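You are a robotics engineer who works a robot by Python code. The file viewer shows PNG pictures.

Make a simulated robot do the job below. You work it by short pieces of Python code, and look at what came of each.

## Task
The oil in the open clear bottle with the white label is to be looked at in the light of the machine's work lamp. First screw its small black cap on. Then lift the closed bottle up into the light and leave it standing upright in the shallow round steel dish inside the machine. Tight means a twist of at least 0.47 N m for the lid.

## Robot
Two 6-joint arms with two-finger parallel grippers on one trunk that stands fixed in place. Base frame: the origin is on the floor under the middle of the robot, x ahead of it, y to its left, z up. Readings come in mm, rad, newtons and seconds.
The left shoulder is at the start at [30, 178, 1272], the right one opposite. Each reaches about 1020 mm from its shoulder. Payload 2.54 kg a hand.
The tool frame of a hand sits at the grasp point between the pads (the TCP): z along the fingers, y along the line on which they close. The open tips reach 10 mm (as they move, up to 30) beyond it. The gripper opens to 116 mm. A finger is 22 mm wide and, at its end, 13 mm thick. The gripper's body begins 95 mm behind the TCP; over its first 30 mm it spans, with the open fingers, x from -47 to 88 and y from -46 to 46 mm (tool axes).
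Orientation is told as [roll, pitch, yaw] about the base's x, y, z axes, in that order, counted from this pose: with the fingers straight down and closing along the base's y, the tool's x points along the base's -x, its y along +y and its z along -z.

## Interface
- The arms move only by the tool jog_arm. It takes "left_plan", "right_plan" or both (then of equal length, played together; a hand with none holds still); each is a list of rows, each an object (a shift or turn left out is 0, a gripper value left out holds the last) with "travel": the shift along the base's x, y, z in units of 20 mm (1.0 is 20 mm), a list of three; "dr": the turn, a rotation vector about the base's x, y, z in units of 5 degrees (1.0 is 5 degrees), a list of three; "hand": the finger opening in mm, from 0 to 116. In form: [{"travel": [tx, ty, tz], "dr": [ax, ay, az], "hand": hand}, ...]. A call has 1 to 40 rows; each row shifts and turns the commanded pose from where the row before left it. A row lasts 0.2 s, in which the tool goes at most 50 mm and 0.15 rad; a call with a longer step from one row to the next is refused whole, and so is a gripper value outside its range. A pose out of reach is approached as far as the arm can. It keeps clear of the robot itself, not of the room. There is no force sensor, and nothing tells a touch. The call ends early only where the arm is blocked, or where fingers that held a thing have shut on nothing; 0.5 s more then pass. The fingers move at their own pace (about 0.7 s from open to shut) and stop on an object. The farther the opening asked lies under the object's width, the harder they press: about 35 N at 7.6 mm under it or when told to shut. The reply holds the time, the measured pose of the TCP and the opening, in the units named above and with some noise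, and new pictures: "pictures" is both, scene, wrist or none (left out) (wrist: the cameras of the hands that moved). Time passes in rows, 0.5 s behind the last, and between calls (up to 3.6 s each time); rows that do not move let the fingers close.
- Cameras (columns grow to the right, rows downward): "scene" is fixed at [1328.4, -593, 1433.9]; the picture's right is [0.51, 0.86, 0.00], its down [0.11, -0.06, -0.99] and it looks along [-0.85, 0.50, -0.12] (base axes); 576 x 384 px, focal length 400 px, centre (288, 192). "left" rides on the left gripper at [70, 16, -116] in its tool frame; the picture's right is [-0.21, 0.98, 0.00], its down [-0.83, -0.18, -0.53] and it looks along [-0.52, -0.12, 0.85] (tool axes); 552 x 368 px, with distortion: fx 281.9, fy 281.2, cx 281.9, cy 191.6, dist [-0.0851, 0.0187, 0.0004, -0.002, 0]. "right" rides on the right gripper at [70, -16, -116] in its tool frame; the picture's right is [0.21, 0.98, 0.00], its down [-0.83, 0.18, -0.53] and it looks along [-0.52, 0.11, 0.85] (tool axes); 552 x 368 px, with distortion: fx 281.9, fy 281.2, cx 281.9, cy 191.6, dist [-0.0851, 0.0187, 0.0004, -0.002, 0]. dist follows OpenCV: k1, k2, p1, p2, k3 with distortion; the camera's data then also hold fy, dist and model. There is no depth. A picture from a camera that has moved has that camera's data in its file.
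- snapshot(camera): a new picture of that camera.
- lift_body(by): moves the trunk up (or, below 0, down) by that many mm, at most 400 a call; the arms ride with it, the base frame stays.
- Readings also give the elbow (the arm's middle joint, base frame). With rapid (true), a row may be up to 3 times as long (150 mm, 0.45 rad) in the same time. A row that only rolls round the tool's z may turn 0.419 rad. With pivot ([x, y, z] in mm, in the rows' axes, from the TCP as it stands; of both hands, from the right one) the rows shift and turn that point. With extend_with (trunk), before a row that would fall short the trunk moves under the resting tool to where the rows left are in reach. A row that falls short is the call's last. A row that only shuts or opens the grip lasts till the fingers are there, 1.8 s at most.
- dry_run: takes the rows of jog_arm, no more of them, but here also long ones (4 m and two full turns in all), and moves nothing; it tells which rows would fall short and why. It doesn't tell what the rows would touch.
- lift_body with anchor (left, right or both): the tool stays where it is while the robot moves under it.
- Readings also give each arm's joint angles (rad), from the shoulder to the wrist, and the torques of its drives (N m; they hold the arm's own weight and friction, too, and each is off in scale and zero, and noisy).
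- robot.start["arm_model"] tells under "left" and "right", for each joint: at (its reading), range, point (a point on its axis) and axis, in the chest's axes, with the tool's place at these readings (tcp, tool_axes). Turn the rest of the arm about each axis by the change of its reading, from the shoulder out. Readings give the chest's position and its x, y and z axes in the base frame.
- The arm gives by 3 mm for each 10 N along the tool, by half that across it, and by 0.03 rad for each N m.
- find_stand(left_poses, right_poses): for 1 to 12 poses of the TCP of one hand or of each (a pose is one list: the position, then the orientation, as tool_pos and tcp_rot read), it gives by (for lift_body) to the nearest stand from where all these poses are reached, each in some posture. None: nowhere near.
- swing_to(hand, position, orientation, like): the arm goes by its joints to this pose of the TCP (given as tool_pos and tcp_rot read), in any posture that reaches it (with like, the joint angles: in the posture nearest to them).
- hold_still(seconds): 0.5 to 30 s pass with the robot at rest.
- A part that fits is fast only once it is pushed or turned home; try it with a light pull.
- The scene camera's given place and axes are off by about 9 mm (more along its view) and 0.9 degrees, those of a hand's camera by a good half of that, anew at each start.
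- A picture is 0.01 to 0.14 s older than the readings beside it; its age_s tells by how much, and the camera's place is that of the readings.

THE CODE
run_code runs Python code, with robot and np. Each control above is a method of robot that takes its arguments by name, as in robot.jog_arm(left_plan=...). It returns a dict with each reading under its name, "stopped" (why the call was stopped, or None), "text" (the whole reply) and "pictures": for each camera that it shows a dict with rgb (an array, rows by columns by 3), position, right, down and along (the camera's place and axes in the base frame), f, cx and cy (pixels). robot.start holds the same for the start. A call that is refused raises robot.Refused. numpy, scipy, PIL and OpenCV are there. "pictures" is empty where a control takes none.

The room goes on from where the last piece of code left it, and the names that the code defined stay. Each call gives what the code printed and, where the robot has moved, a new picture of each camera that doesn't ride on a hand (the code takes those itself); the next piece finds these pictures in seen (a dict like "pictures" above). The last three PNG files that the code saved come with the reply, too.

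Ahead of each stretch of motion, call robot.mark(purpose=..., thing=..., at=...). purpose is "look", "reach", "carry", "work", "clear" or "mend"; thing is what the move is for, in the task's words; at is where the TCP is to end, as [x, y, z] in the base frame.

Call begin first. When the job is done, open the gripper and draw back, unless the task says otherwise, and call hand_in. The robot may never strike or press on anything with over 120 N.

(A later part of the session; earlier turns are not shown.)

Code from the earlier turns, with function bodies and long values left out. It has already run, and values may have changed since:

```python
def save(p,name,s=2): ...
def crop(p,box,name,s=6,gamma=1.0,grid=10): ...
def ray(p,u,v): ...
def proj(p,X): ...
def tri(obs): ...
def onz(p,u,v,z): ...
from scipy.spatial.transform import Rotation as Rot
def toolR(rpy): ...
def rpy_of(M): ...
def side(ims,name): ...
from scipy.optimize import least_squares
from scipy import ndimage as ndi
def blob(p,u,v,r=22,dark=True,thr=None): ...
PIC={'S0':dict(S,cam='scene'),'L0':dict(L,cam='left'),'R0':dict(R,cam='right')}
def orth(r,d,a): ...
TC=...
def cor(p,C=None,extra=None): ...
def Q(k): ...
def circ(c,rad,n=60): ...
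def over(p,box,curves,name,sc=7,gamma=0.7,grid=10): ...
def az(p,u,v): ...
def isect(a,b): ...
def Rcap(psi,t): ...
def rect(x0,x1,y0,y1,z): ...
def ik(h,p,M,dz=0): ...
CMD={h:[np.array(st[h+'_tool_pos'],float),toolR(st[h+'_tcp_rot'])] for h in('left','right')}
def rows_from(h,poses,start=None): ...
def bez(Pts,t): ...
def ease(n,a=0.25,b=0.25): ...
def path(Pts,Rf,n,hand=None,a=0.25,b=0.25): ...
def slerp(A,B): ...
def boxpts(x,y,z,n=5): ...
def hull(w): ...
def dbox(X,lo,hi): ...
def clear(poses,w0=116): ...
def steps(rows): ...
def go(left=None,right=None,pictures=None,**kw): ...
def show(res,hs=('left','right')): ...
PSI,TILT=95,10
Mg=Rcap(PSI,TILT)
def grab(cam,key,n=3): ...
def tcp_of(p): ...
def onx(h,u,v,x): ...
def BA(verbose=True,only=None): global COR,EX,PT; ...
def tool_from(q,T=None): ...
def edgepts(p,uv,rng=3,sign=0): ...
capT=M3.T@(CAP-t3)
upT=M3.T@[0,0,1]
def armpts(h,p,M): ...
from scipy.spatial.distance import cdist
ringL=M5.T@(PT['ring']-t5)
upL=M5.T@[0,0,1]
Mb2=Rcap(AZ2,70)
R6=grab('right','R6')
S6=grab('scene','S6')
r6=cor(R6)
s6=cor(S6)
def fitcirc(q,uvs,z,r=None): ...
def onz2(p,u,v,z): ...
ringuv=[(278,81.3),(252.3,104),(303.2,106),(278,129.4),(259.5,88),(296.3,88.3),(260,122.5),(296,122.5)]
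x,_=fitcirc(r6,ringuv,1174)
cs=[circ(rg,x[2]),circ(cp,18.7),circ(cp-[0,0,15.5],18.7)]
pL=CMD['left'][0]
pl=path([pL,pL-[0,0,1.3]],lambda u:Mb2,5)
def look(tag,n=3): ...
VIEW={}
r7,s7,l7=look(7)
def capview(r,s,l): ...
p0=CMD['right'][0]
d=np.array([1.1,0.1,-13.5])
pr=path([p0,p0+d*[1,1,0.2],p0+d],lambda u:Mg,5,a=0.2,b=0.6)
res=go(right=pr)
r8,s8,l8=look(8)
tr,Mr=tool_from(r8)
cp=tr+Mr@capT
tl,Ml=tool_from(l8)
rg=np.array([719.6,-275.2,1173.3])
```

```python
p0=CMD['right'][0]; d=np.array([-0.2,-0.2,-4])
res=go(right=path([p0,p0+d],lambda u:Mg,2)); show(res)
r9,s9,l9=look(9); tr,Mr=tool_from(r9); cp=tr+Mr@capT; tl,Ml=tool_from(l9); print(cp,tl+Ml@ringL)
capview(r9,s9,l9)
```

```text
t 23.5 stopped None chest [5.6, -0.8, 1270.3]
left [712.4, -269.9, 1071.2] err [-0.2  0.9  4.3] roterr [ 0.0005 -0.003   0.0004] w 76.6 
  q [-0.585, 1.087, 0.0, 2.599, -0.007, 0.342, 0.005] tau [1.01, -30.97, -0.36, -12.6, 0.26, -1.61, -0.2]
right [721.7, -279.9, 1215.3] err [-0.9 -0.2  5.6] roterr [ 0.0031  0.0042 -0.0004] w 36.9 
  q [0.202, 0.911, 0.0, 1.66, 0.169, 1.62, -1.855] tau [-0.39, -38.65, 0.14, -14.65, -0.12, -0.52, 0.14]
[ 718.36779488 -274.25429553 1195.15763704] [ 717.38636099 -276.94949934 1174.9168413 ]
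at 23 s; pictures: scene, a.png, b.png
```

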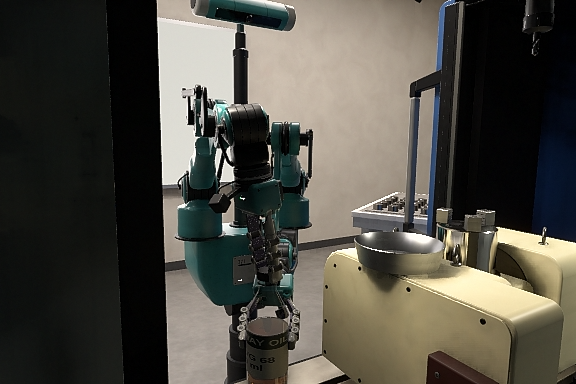

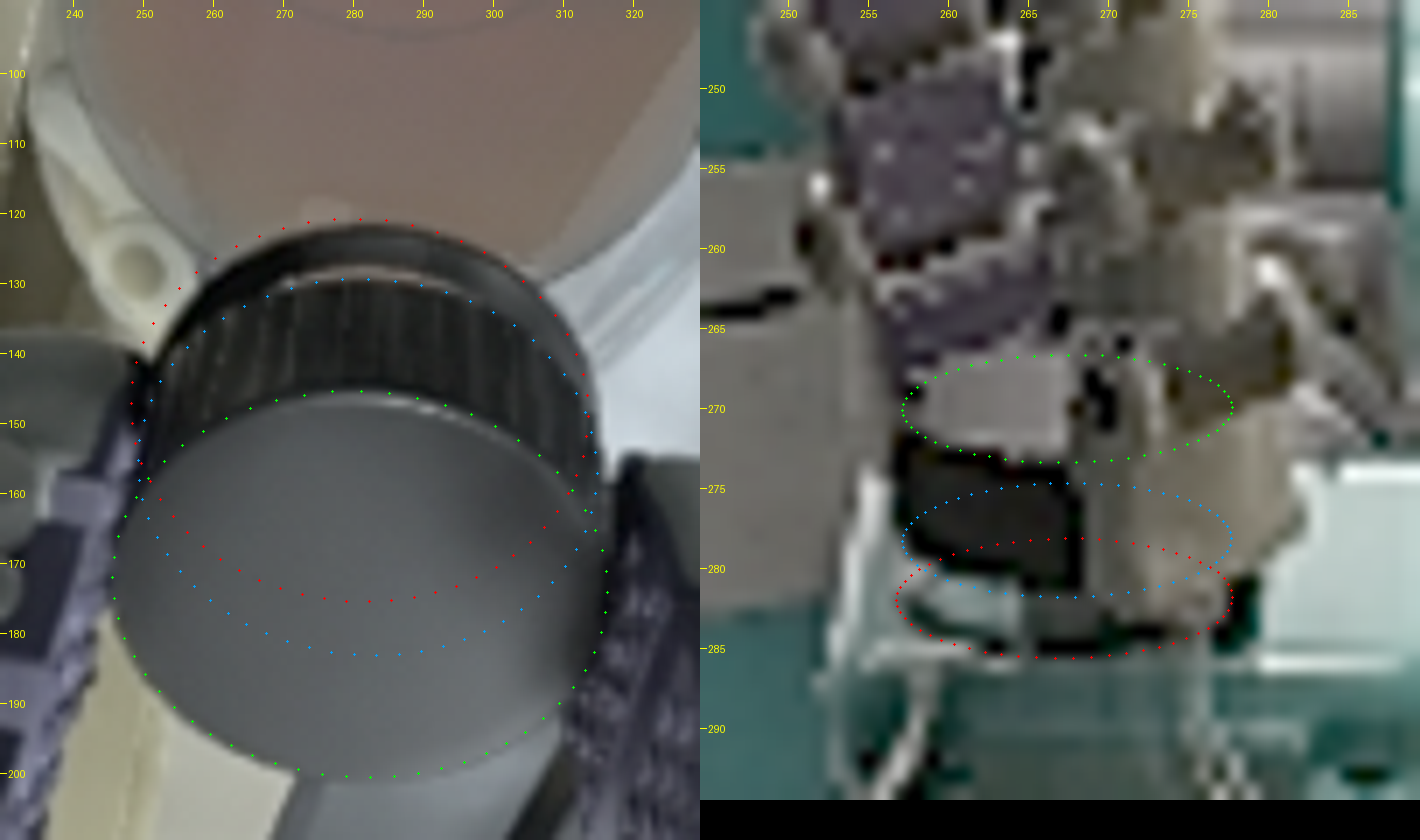

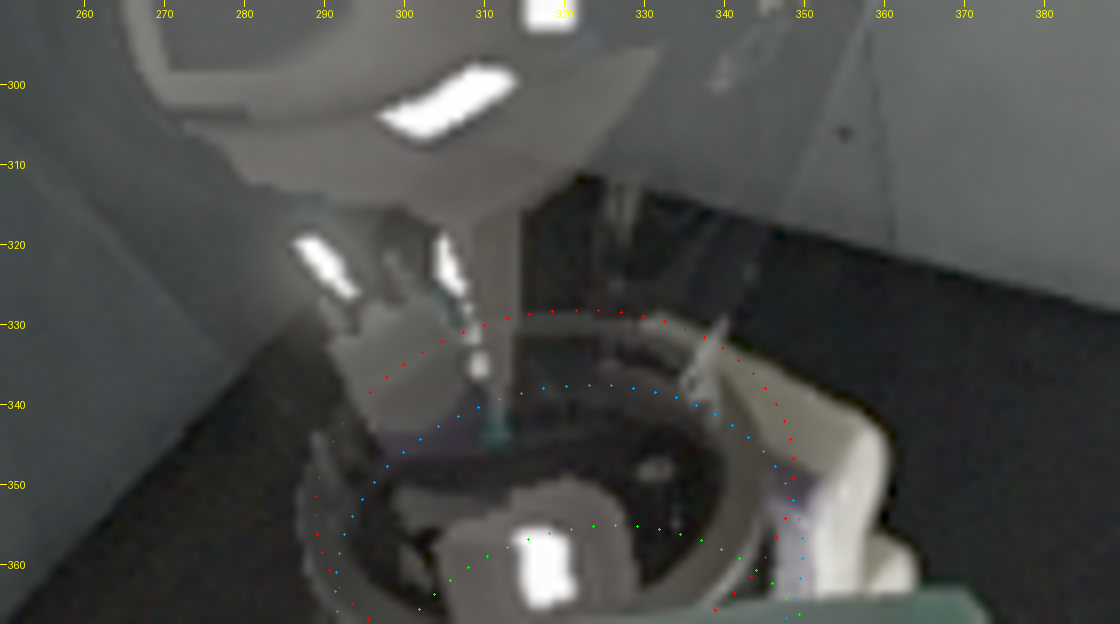

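```python
capT=np.array([-0.3,0.05,18.7]); PIV=CMD['right'][0]+Mg@capT; print(PIV)
def cone(a0,a1,n,a=0.12,b=0.12):
    out=[]
    for u in ease(n,a,b):
        ps_=a0+(a1-a0)*u; M=Rcap(ps_,TILT)
        out.append((PIV-[0,0,2.0*(PSI-ps_)/360]-M@capT,M,None))
    return out
print(robot.dry_run(right_plan=rows_from('right',cone(95,-172,38)))['text'])
pr=cone(95,-85,25); print(steps(rows_from('right',pr)))
robot.mark(purpose='work',thing='small black cap',at=[float(v) for v in pr[-1][0]])
res=go(right=pr); show(res)
r10,s10,l10=look(10); tr,Mr=tool_from(r10); cp=tr+Mr@capT; tl,Ml=tool_from(l10); print(cp,tl+Ml@ringL)
capview(r10,s10,l10); crop(l10,(100,0,460,368),'b.png',2,0.7,20)
```

```text
[ 722.23031831 -276.14755769 1191.38174816]
every row is in reach
(np.float64(0.5), np.float64(0.143))
t 29.0 stopped None chest [6.0, -0.7, 1270.2]
left [712.0, -269.6, 1071.1] err [-0.6  1.2  4.2] roterr [-0.0021 -0.005  -0.0015] w 76.6 
  q [-0.585, 1.089, 0.0, 2.602, -0.005, 0.339, 0.003] tau [0.65, -31.03, -0.64, -12.97, 0.28, -1.38, -0.24]
right [720.3, -273.2, 1212.3] err [-1.6 -0.6  3.6] roterr [-0.0048  0.0144 -0.0001] w 37.6 
  q [0.072, 0.84, 0.0, 1.726, -0.18, 1.553, 1.412] tau [-1.67, -39.77, 0.12, -17.27, 0.32, -0.36, 0.2]
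[ 719.52156448 -274.99348465 1193.37657711] [ 718.35261954 -274.12283721 1174.24549871]
at 29 s; pictures: scene, a.png, b.png
```

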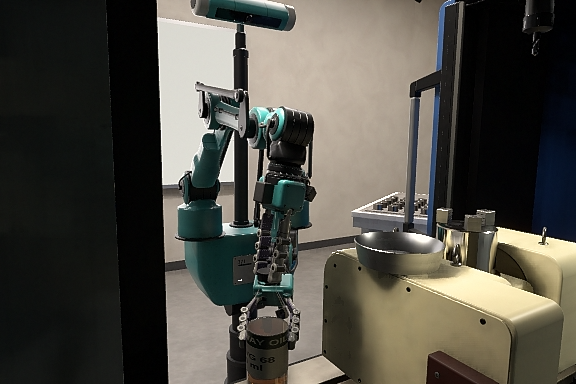

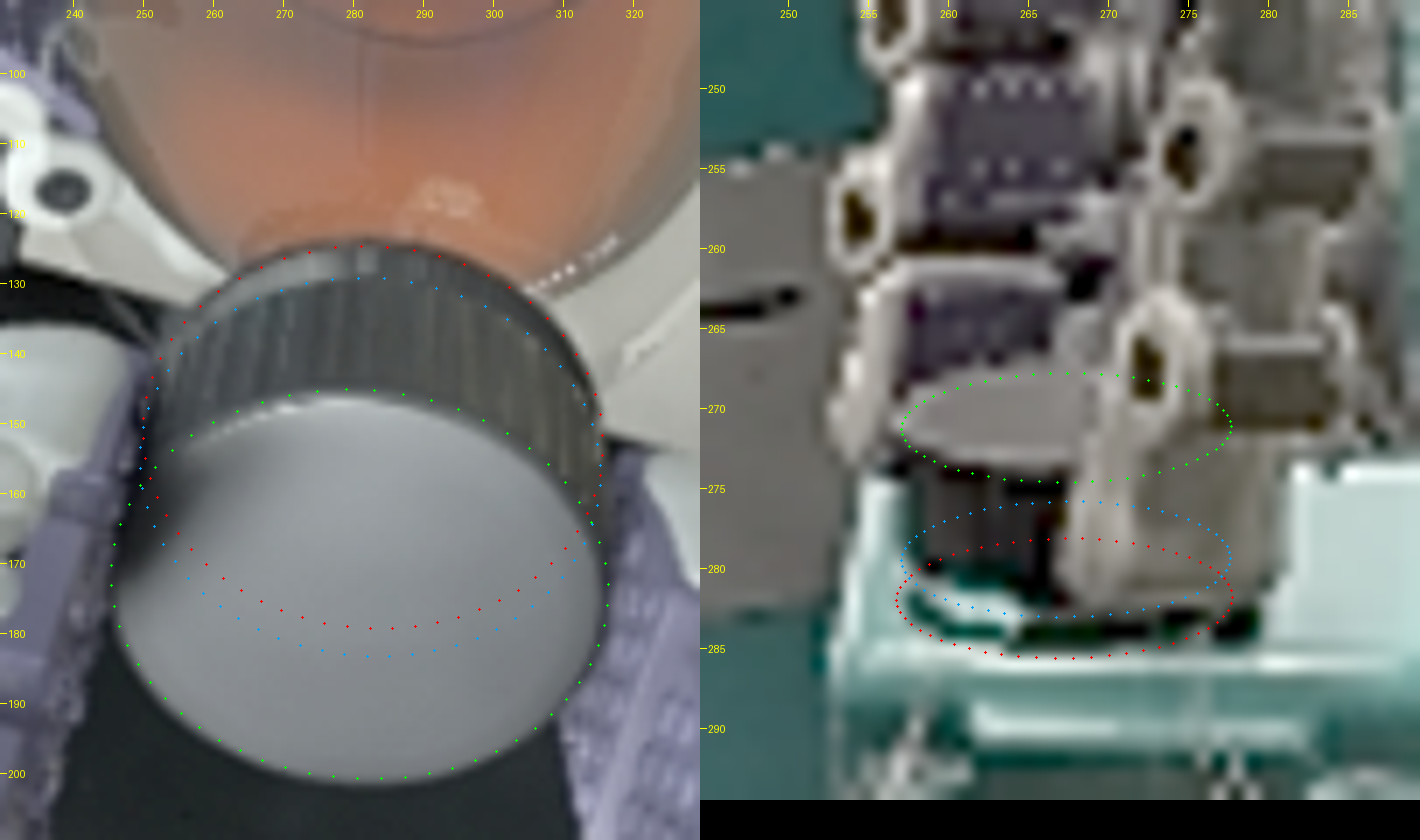

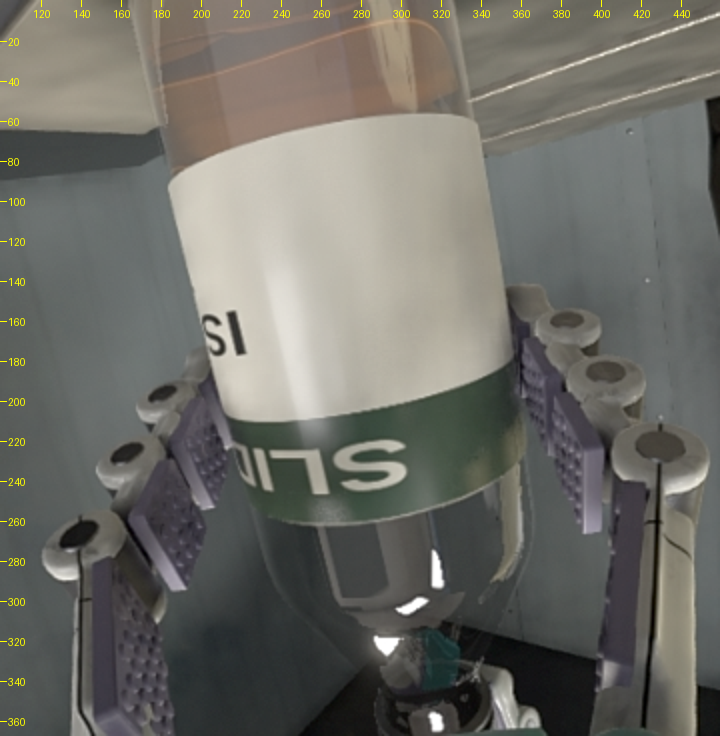

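```python
pr=cone(-85,-170,13,0.2,0.25); print(steps(rows_from('right',pr)))
robot.mark(purpose='work',thing='small black cap',at=[float(v) for v in pr[-1][0]])
res=go(right=pr); show(res)
r11,s11,l11=look(11); tr,Mr=tool_from(r11); cp=tr+Mr@capT; tl,Ml=tool_from(l11); print(cp,tl+Ml@ringL)
capview(r11,s11,l11); crop(l11,(100,0,460,368),'b.png',2,0.7,20)
```

```text
(np.float64(0.5), np.float64(0.147))
t 32.0 stopped None chest [5.9, -1.9, 1271.4]
left [711.3, -271.8, 1070.6] err [-1.3 -1.   3.7] roterr [-0.0021 -0.0013 -0.0171] w 76.6 
  q [-0.579, 1.086, 0.0, 2.599, 0.059, 0.344, -0.063] tau [-0.86, -30.17, -0.63, -11.69, 0.39, -1.45, -0.09]
right [723.4, -276.9, 1213.0] err [-2.3 -1.4  4.7] roterr [0.0029 0.0061 0.0234] w 36.7 
  q [0.12, 1.066, 0.0, 1.525, -0.052, 1.738, 2.819] tau [-1.49, -44.83, 0.12, -17.82, 0.35, -0.13, 0.69]
[ 719.12724531 -277.11143689 1191.65058303] [ 717.49986126 -276.21235506 1174.75240368]
at 32 s; pictures: scene, a.png, b.png
```

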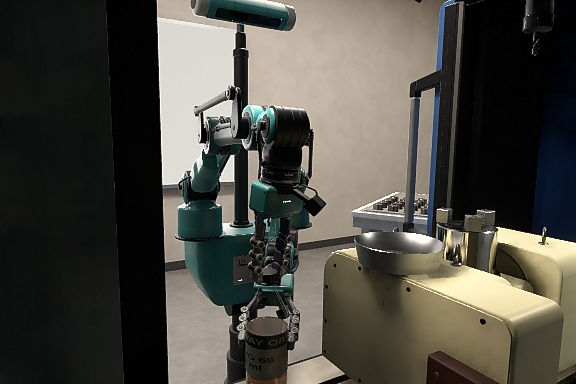

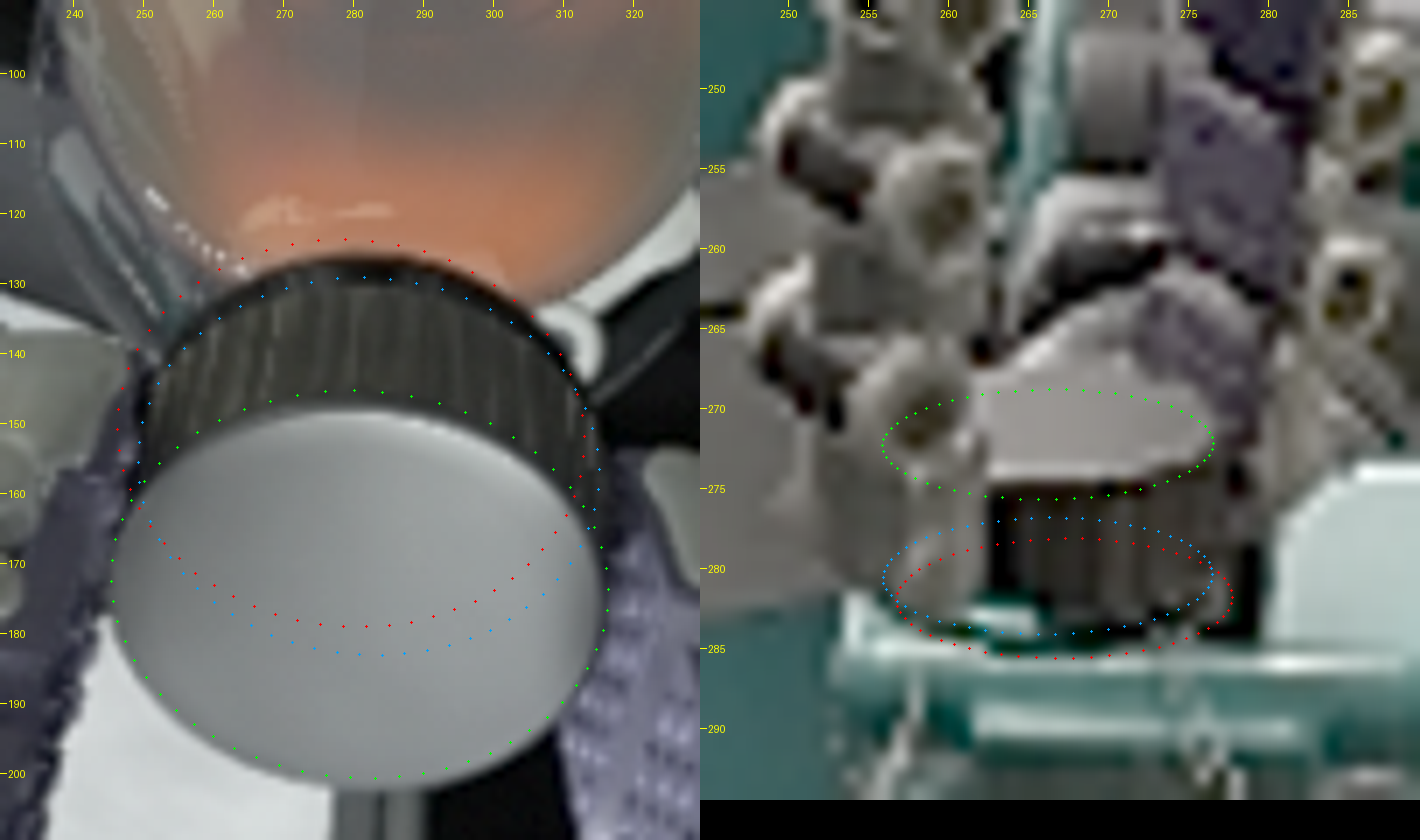

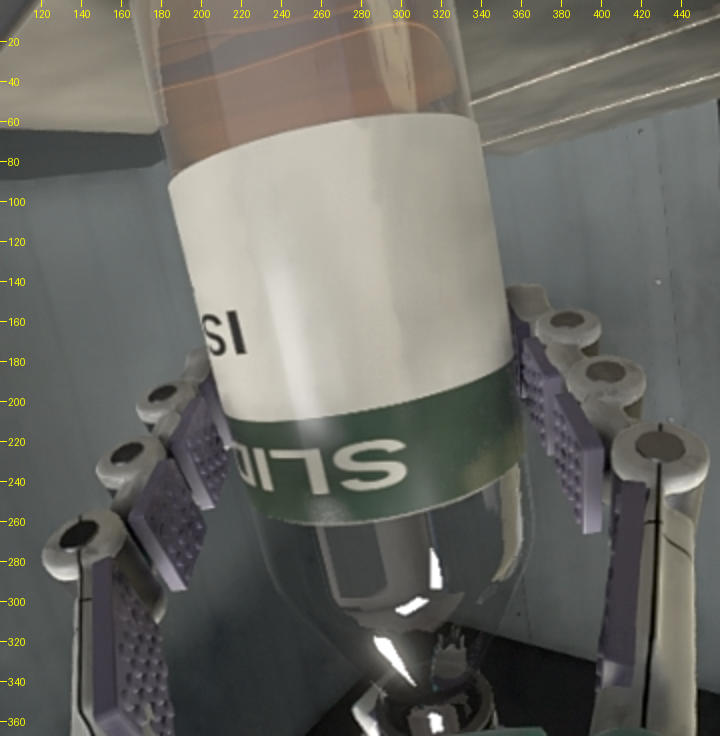

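```python
print([l_ for l_ in res['text'].split('\n') if 'allow' in l_])
pr=cone(-170,-177,3,0.2,0.3)
txt=robot.dry_run(right_plan=rows_from('right',pr))['text']; print(txt); assert 'every row' in txt
res=go(right=pr); show(res)
r12,s12,l12=look(12); tr,Mr=tool_from(r12); cp=tr+Mr@capT
side([crop(VIEW[k][0],(240,115,325,210),'a.png',6,0.5) for k in(10,11,12)],'a.png'); crop(l12,(100,0,460,368),'b.png',2,0.7,20)
```

```text
["right joints allow a turn about the tool's z of: [0.175, -5.76]"]
every row is in reach
t 33.0 stopped None chest [6.0, -2.0, 1271.4]
left [711.1, -271.9, 1070.6] err [-1.5 -1.1  3.7] roterr [-0.0021 -0.0013 -0.0211] w 76.6 
  q [-0.578, 1.086, 0.0, 2.599, 0.073, 0.346, -0.079] tau [-1.28, -30.07, -0.52, -12.32, 0.35, -1.49, 0.03]
right [723.9, -277.3, 1212.9] err [-1.9 -1.4  4.7] roterr [0.0008 0.0035 0.0271] w 36.7 
  q [0.127, 1.075, 0.0, 1.518, -0.037, 1.742, 2.932] tau [-2.01, -45.81, 0.12, -17.61, 0.49, -0.04, 0.78]
at 33 s; pictures: scene, a.png, b.png
```

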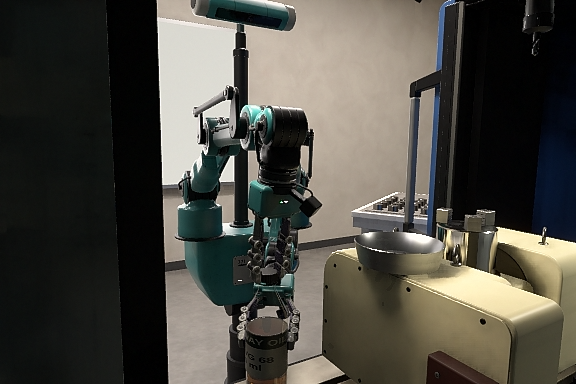

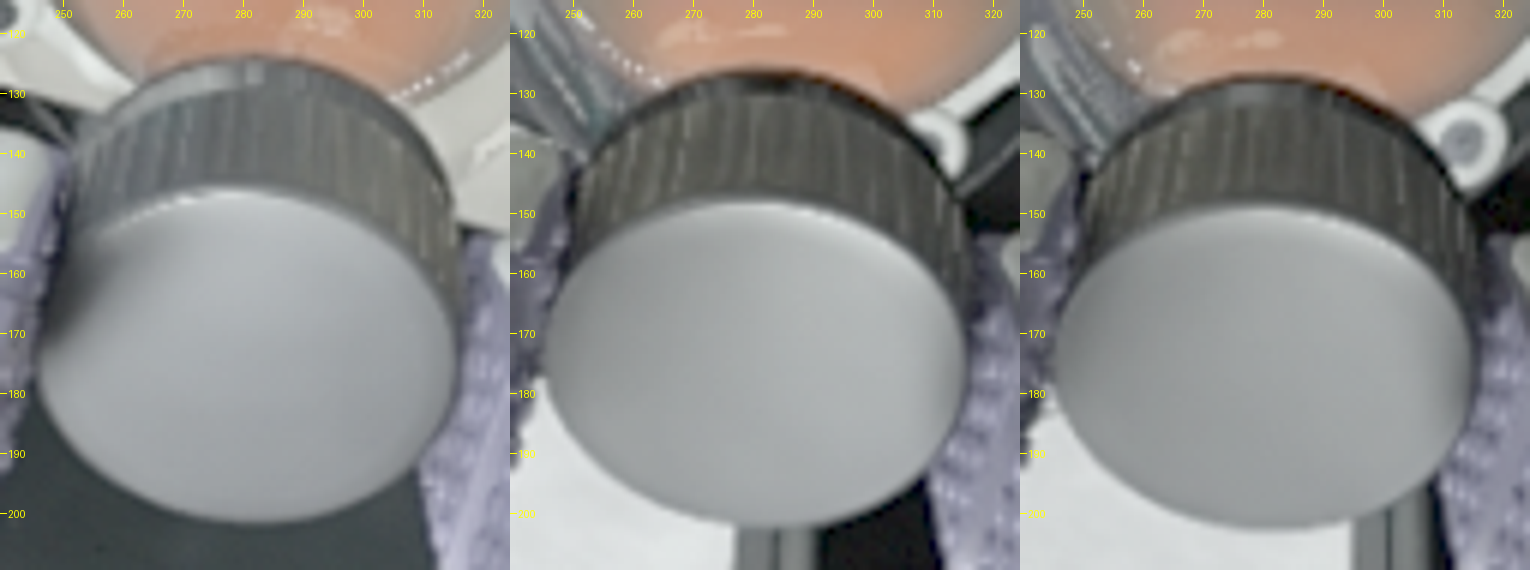

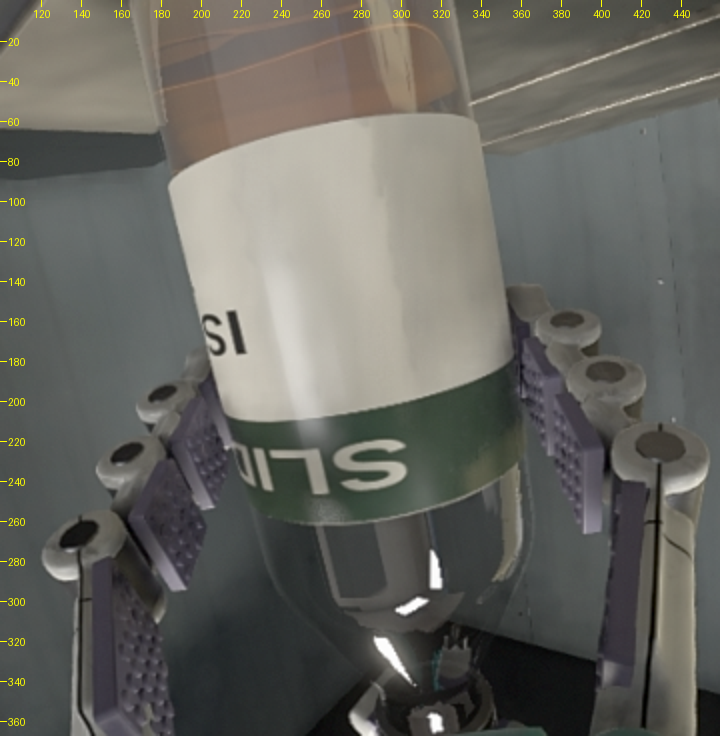

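```python
pL,ML=CMD['left']; axL=pL+ML@ringL
def turnL(a):
    Rz=Rot.from_euler('z',a,degrees=True).as_matrix(); return (axL+Rz@(pL-axL),Rz@ML,None)
pl=[turnL(8*u) for u in ease(4,0.3,0.3)]
txt=robot.dry_run(left_plan=rows_from('left',pl))['text']; print(txt); assert 'every row' in txt
robot.mark(purpose='work',thing='small black cap',at=[float(v) for v in pl[-1][0]])
res=go(left=pl); show(res)
r13,s13,l13=look(13)
side([crop(VIEW[k][0],(240,115,325,210),'a.png',6,0.5) for k in(11,12,13)],'a.png'); crop(l13,(100,0,460,368),'b.png',2,0.7,20)
def prof(k):
    g=np.asarray(VIEW[k][0]['rgb']).astype(float).mean(2); T=cor(TC['right']); a=np.radians(np.arange(-50,50,0.5))
    ex=np.array([0.985,0,-0.173]); ey=np.array([0,1.,0]); out=[]
    for dz in(6,8,10,12):
        uv=proj(T,capT-upT*dz+18.7*(np.cos(a)[:,None]*ex+np.sin(a)[:,None]*ey)); out.append(ndi.map_coordinates(g,[uv[:,1],uv[:,0]],order=3))
    v=np.mean(out,0); return v-ndi.gaussian_filter1d(v,10)
for a,b in((9,10),(10,11),(11,12),(12,13)):
    A_,B_=prof(a),prof(b); cc=[np.corrcoef(A_[30:-30],np.roll(B_,-s_)[30:-30])[0,1] for s_ in range(-30,31)]
    i=np.argsort(cc)[::-1][:6]; print(a,b,[((j-30)/2,round(cc[j],2)) for j in i])
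```

```text
every row is in reach
t 34.3 stopped None chest [5.6, -2.4, 1270.2]
left [711.5, -272.1, 1069.9] err [-0.5 -0.4  3. ] roterr [-0.002   0.0029 -0.0274] w 76.6 
  q [-0.632, 1.084, 0.0, 2.594, -0.419, 0.379, 0.45] tau [1.21, -32.87, -0.56, -13.75, -0.19, -2.02, 0.14]
right [724.4, -276.2, 1212.2] err [-1.4 -0.3  4. ] roterr [0.0005 0.0065 0.0321] w 36.7 
  q [0.124, 1.077, 0.0, 1.515, -0.038, 1.742, 2.93] tau [-1.11, -44.0, 0.12, -17.42, 0.29, 0.2, 0.81]
9 10 [(np.float64(-2.0), np.float64(0.76)), (np.float64(-1.5), np.float64(0.7)), (np.float64(-2.5), np.float64(0.7)), (np.float64(-3.0), np.float64(0.55)), (np.float64(-1.0), np.float64(0.52)), (np.float64(-12.5), np.float64(0.41))]
10 11 [(np.float64(-2.5), np.float64(0.89)), (np.float64(-3.0), np.float64(0.88)), (np.float64(-2.0), np.float64(0.77)), (np.float64(-3.5), np.float64(0.72)), (np.float64(-1.5), np.float64(0.56)), (np.float64(15.0), np.float64(0.45))]
11 12 [(np.float64(-3.0), np.float64(0.87)), (np.float64(-2.5), np.float64(0.86)), (np.float64(-3.5), np.float64(0.76)), (np.float64(-2.0), np.float64(0.71)), (np.float64(15.0), np.float64(0.61)), (np.float64(-4.0), np.float64(0.54))]
12 13 [(np.float64(-2.0), np.float64(0.92)), (np.float64(-1.5), np.float64(0.89)), (np.float64(-2.5), np.float64(0.83)), (np.float64(-1.0), np.float64(0.76)), (np.float64(-3.0), np.float64(0.66)), (np.float64(-0.5), np.float64(0.54))]
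at 34 s; pictures: scene, a.png, b.png
```

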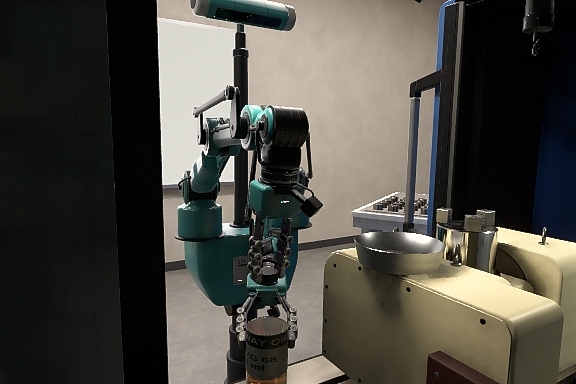

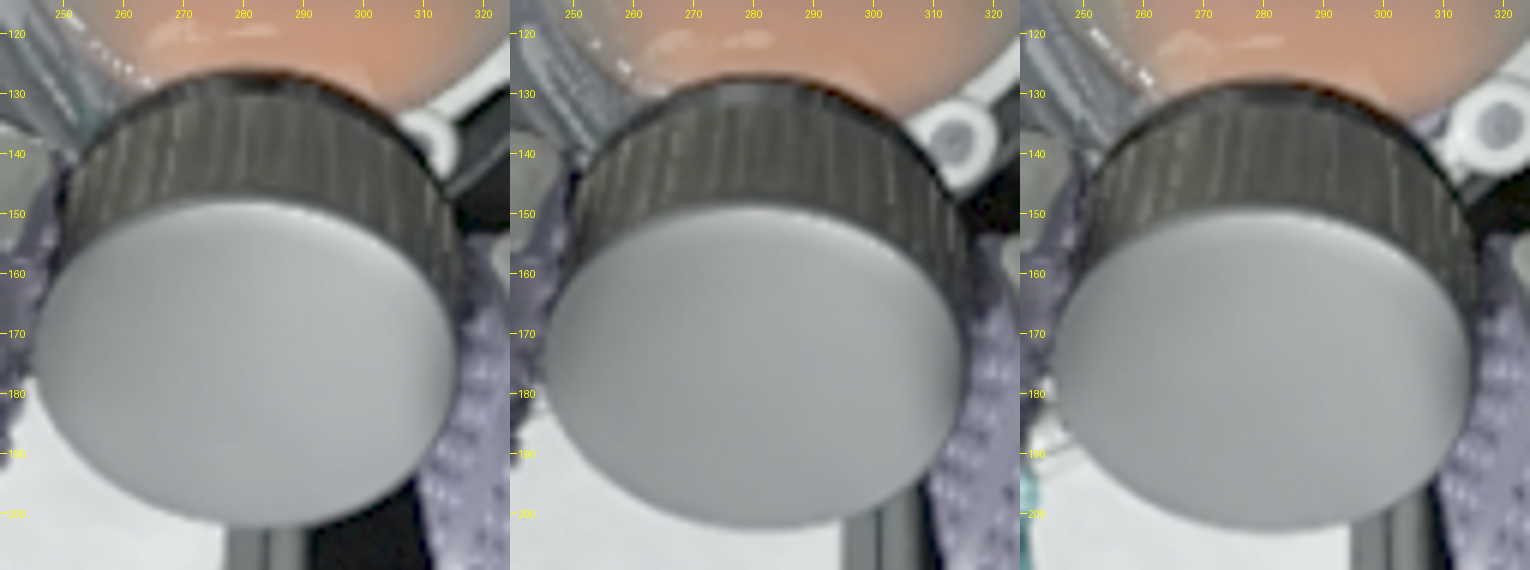

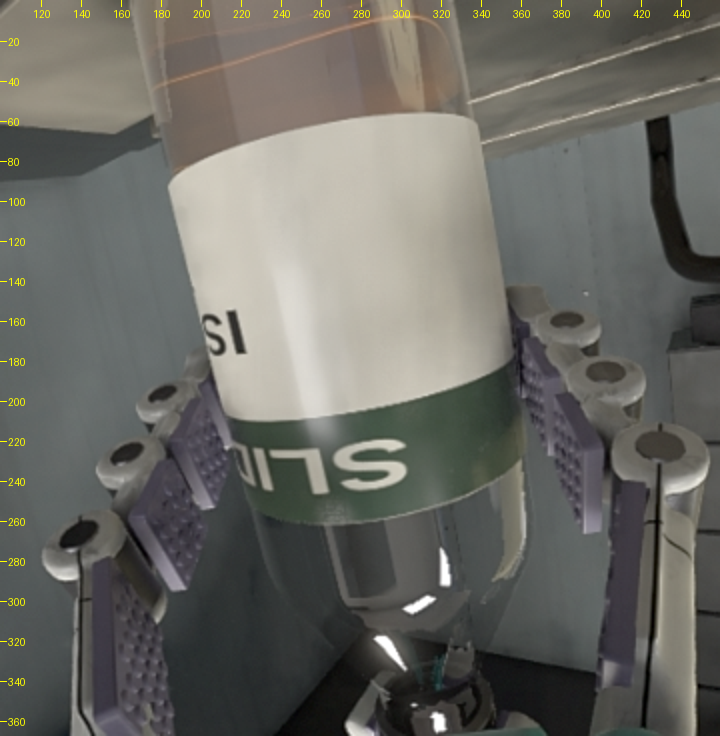

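```python
p0,M0=CMD['right']; pe=np.array([370,-295,1400.])
pr=[(p0+[0,0,1.5],M0,62),(p0+[0,0,1.5],M0,62)]
pr+=path([p0+[0,0,1.5],p0+[-25,0,95],[560,-290,1360],pe],lambda u:Rcap(-177,10*(1-min(1,u/0.12))),16,a=0.4,b=0.3)
print(clear(pr[1:],62),steps(rows_from('right',pr)),[ik('right',*q[:2])[1] for q in pr],[int(cdist(armpts('left',*CMD['left']),armpts('right',*b[:2])).min()) for b in pr])
print(np.array([q[0] for q in pr[:8]]).round())
txt=robot.dry_run(right_plan=rows_from('right',pr))['text']; print(txt); assert 'every row' in txt
robot.mark(purpose='clear',thing='small black cap',at=[float(v) for v in pe])
pr=[(p0,M0,62)]+pr[1:]
res=go(right=pr); show(res)
r14,s14,l14=look(14)
crop(s14,(225,245,315,384),'a.png',7,0.6)
# dish fit
sQ,lQ,rQ=Q('S0'),Q('L0'),Q('R4')
D=np.array([869,-103,1260.]); cd=[circ(D,73),circ(D-[0,0,31],66)]
side([over(sQ,(345,220,455,290),cd,'b.png'),over(lQ,(215,235,305,305),cd,'b.png')],'b.png'); over(rQ,(0,180,170,335),cd,'c.png',6,1.0)
```

```text
{'door': np.float64(47.9), 'block': np.float64(63.2), 'bottle': np.float64(40.5), 'table': np.float64(217.2), 'dish': np.float64(53.8)} (np.float64(40.5), np.float64(0.076)) [668, 668, 666, 659, 645, 623, 614, 599, 580, 560, 539, 518, 499, 482, 469, 461, 456, 455] [110, 110, 112, 120, 131, 146, 161, 175, 188, 199, 208, 217, 229, 246, 246, 245, 246, 246]
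[[ 726. -276. 1210.]
 [ 726. -276. 1210.]
 [ 725. -276. 1213.]
 [ 722. -276. 1222.]
 [ 715. -276. 1236.]
 [ 703. -277. 1255.]
 [ 684. -278. 1276.]
 [ 657. -280. 1297.]]
every row is in reach
t 39.5 stopped None chest [3.7, -3.2, 1270.8]
left [710.7, -272.0, 1070.2] err [-1.3 -0.3  3.3] roterr [-0.0005  0.0022 -0.0017] w 76.6 
  q [-0.639, 1.091, 0.0, 2.587, -0.485, 0.394, 0.522] tau [1.93, -32.25, -0.21, -13.47, -0.21, -1.9, -0.23]
right [368.1, -295.6, 1403.5] err [-1.9 -0.6  3.5] roterr [0.004  0.0002 0.0032] w 62.2 
  q [0.33, -0.206, 0.0, 1.471, 0.002, 1.569, 2.752] tau [-1.6, -12.84, 0.19, -17.9, -0.08, -0.05, 0.22]
at 39 s; pictures: scene, a.png, b.png, c.png
```

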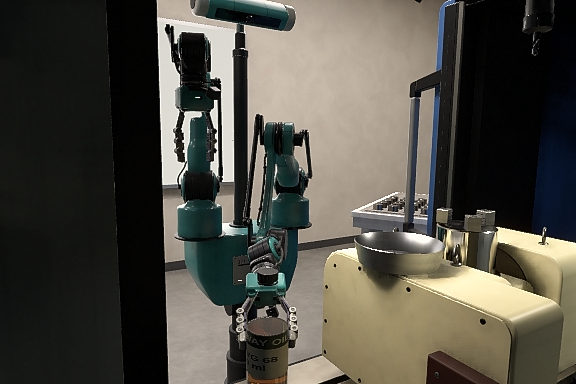

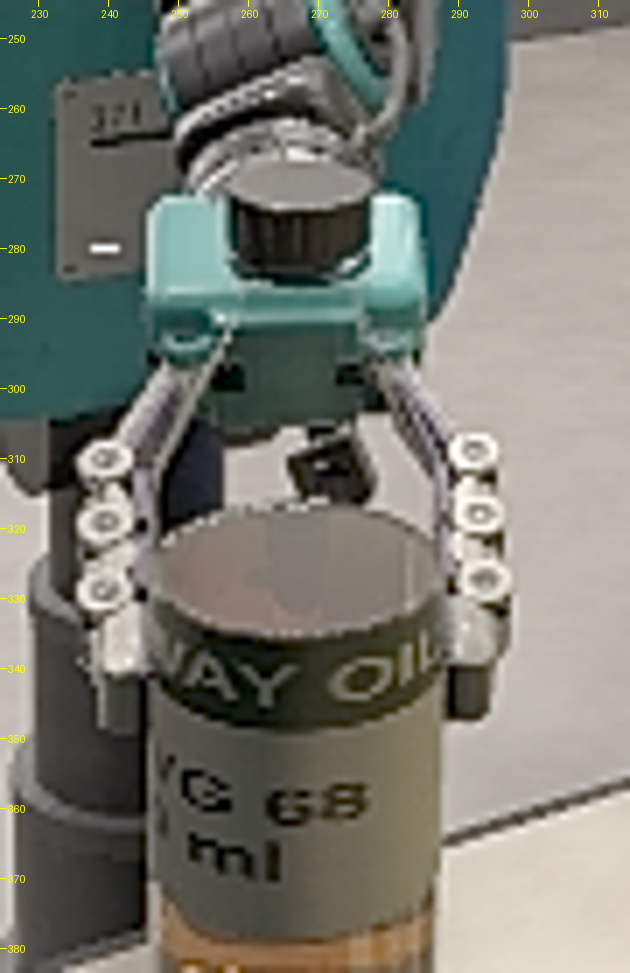

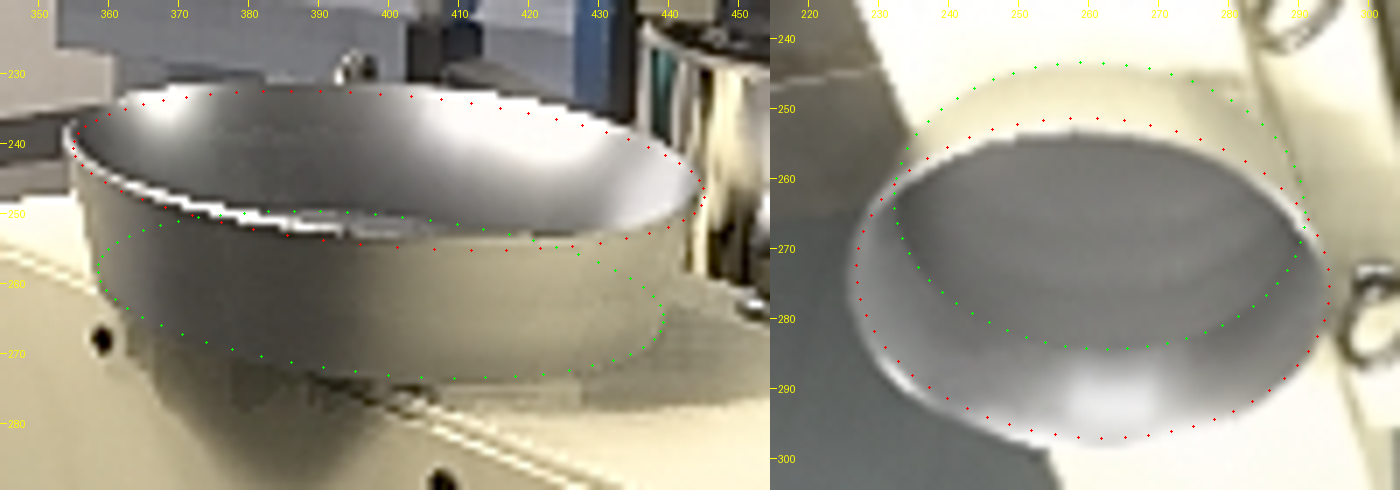

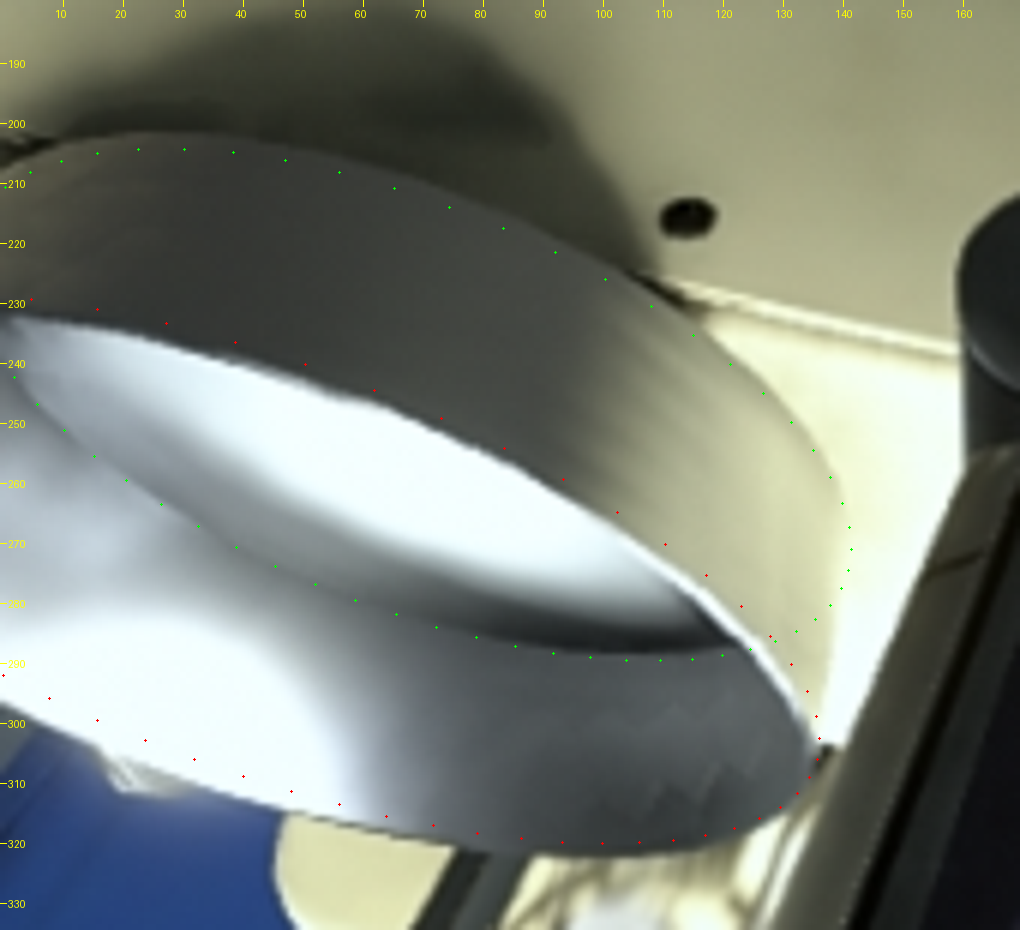

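```python
D=np.array([870,-104,1231.])
p0,M0=CMD['left']; baseL=ringL-upL*(1173.7-961.5); b0=p0+M0@baseL
tl,Ml=tool_from(l14); print(b0,tl+Ml@baseL)
off=b0-np.array([718.3,-275.6,961.5]); print(off)
Md=Rcap(-19,70)
bp=path([b0,b0+[-3,-3,250],[700,-295,1400],[872,-102,1385],D+off+[0,0,5]],slerp(M0,Md),26,a=0.25,b=0.45)
pl=[(b-M@baseL,M,None) for b,M,_ in bp]
def bclear(b):
    X=np.concatenate([circ(b+[0,0,z],39) for z in range(0,231,10)]+[circ(b,r) for r in(10,20,30)])
    return int(dbox(X,(718,-157,900),(1110,300,1228))),int(cdist(X,circ([870,-104,1261.5],73,120)).min())
print([bclear(b[0]) for b in bp]); print(clear(pl,77),steps(rows_from('left',pl)),max(b[0][2] for b in bp))
print([int(cdist(armpts('left',*a[:2]),armpts('right',*CMD['right'])).min()) for a in pl])
print(robot.dry_run(left_plan=rows_from('left',pl))['text'])
```

```text
[ 719.36995094 -276.12915909  959.88113902] [ 718.68249445 -276.57220066  961.98235003]
[ 1.06995094 -0.52915909 -1.61886098]
[(80, 135), (80, 131), (80, 126), (80, 120), (81, 118), (81, 118), (81, 118), (80, 117), (77, 114), (74, 109), (68, 100), (69, 88), (81, 77), (95, 73), (106, 73), (108, 75), (102, 68), (90, 56), (74, 42), (58, 33), (43, 30), (30, 31), (20, 33), (12, 32), (7, 33), (6, 32)]
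{'door': np.float64(168.1), 'block': np.float64(43.8), 'bottle': np.float64(56.4), 'table': np.float64(56.4), 'dish': np.float64(43.7)} (np.float64(35.5), np.float64(0.007)) 1336.7766653426497
[245, 243, 240, 234, 226, 210, 191, 177, 172, 175, 181, 192, 208, 229, 255, 280, 300, 316, 328, 335, 337, 338, 338, 338, 338, 338]
every row is in reach
at 39 s; pictures: scene
```

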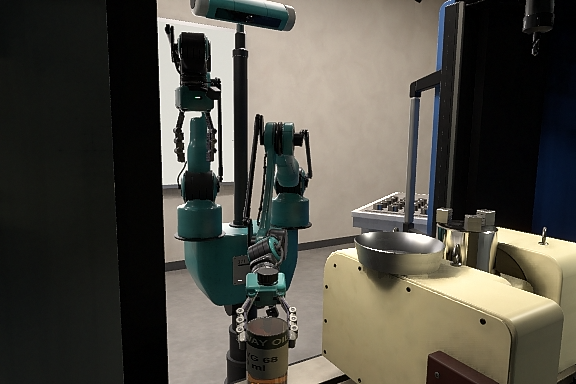

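```python
robot.mark(purpose='carry',thing='closed bottle',at=[float(v) for v in pl[-1][0]-[0,0,5]])
res=go(left=pl); show(res,['left'])
r15,s15,l15=look(15); tl,Ml=tool_from(l15); bs=tl+Ml@baseL; print(bs,Ml@upL)
cd=[circ([870,-104,1261.5],73),circ(bs,33),circ(bs+[0,0,128.5],38),circ(bs+[0,0,231],18.7)]
over(s15,(330,90,470,290),cd,'a.png',5,0.9); over(l15,(0,0,552,368),cd,'b.png',2,0.9,20)
```

```text
t 45.1 stopped None chest [5.6, -1.9, 1271.0]
left [863.8, -101.6, 1343.3] err [ 0.6 -0.6  1.9] roterr [-0.0046 -0.0008 -0.0007] w 76.6 
  q [-0.321, 0.726, 0.0, 1.901, 0.04, 0.346, -0.038] tau [1.56, -30.95, -0.58, -19.88, 0.22, -2.21, -0.18]
[ 871.2465344  -105.3177871  1235.76874238] [-5.20616680e-04  4.22543121e-03  9.99990937e-01]
at 45 s; pictures: scene, a.png, b.png
```

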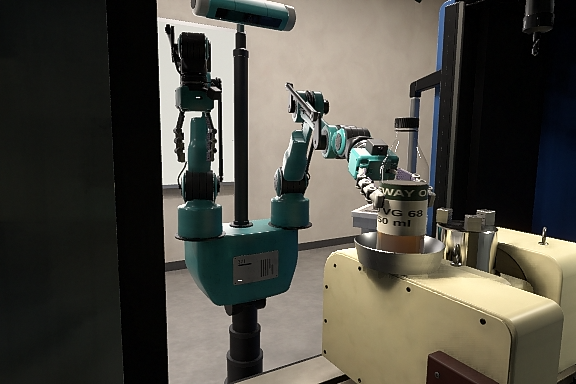

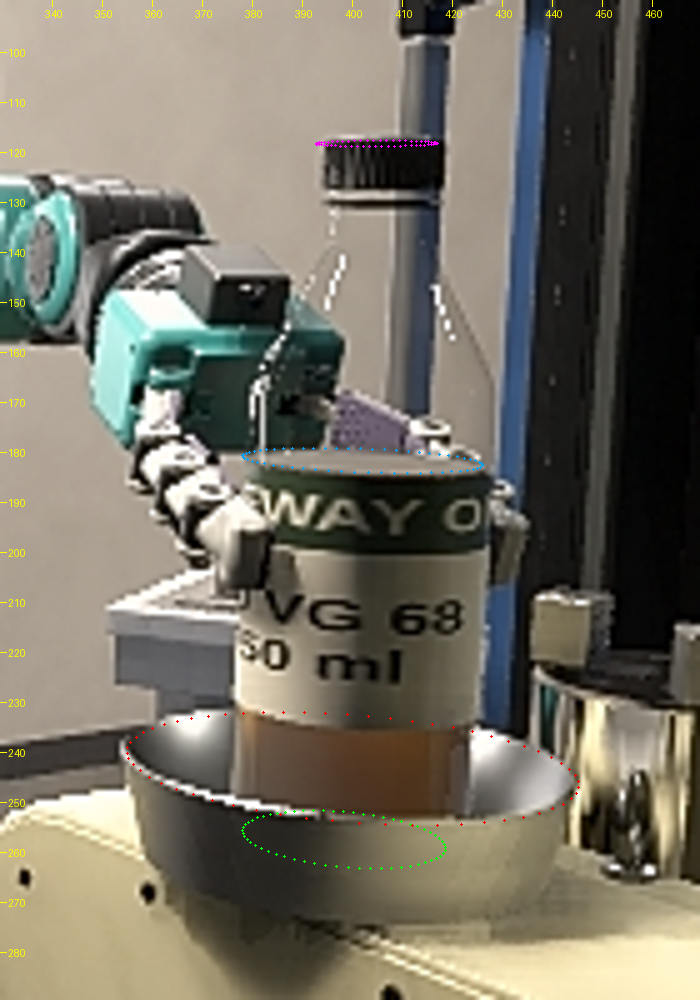

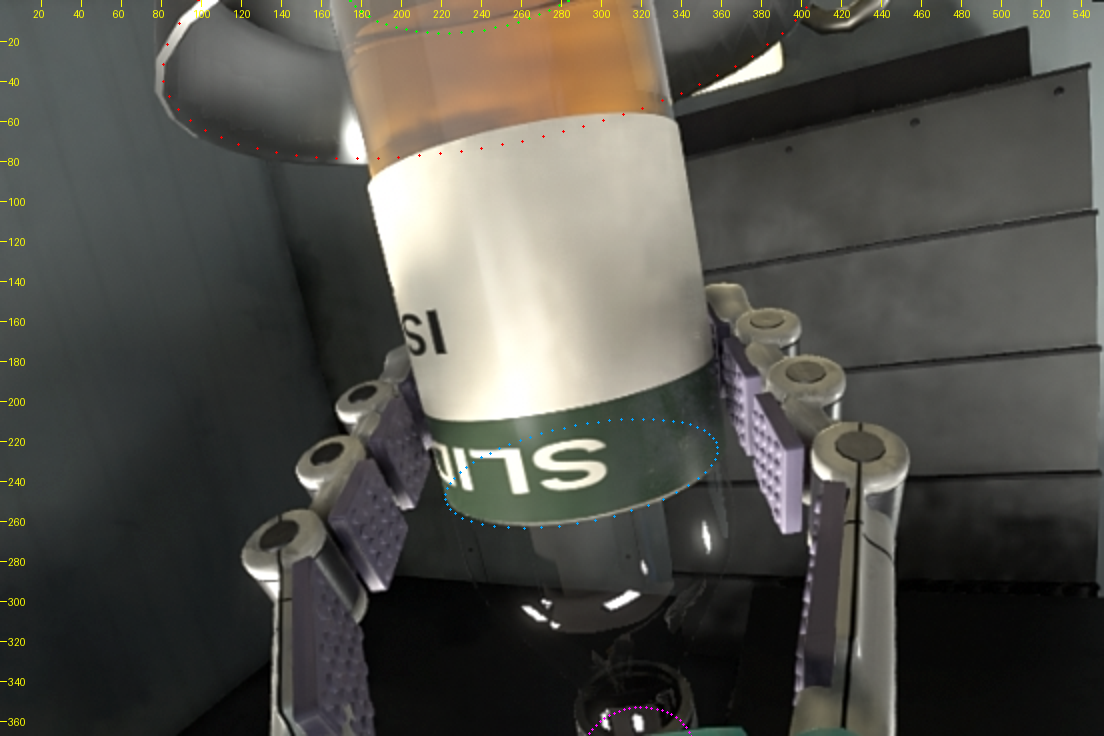

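```python
p0=CMD['left'][0]
res=go(left=path([p0,p0+[0,0,-6.5]],lambda u:Md,3,a=0.2,b=0.6)); show(res,['left'])
r16,s16,l16=look(16); tl,Ml=tool_from(l16); bs=tl+Ml@baseL; print(bs,Ml@upL)
side([crop(s15,(340,100,460,290),'a.png',5,0.9),crop(s16,(340,100,460,290),'a.png',5,0.9)],'a.png')
```

```text
t 45.8 stopped None chest [5.5, -1.9, 1271.0]
left [862.6, -100.4, 1339.6] err [-0.6  0.6  4.7] roterr [-0.0049 -0.0018 -0.0037] w 76.6 
  q [-0.321, 0.73, 0.0, 1.913, 0.038, 0.344, -0.037] tau [2.47, -30.19, -0.17, -18.66, 0.31, -1.76, -0.3]
[ 870.50362868 -104.40805421 1232.23484551] [-0.00247905  0.00284285  0.99999289]
at 46 s; pictures: scene, a.png
```

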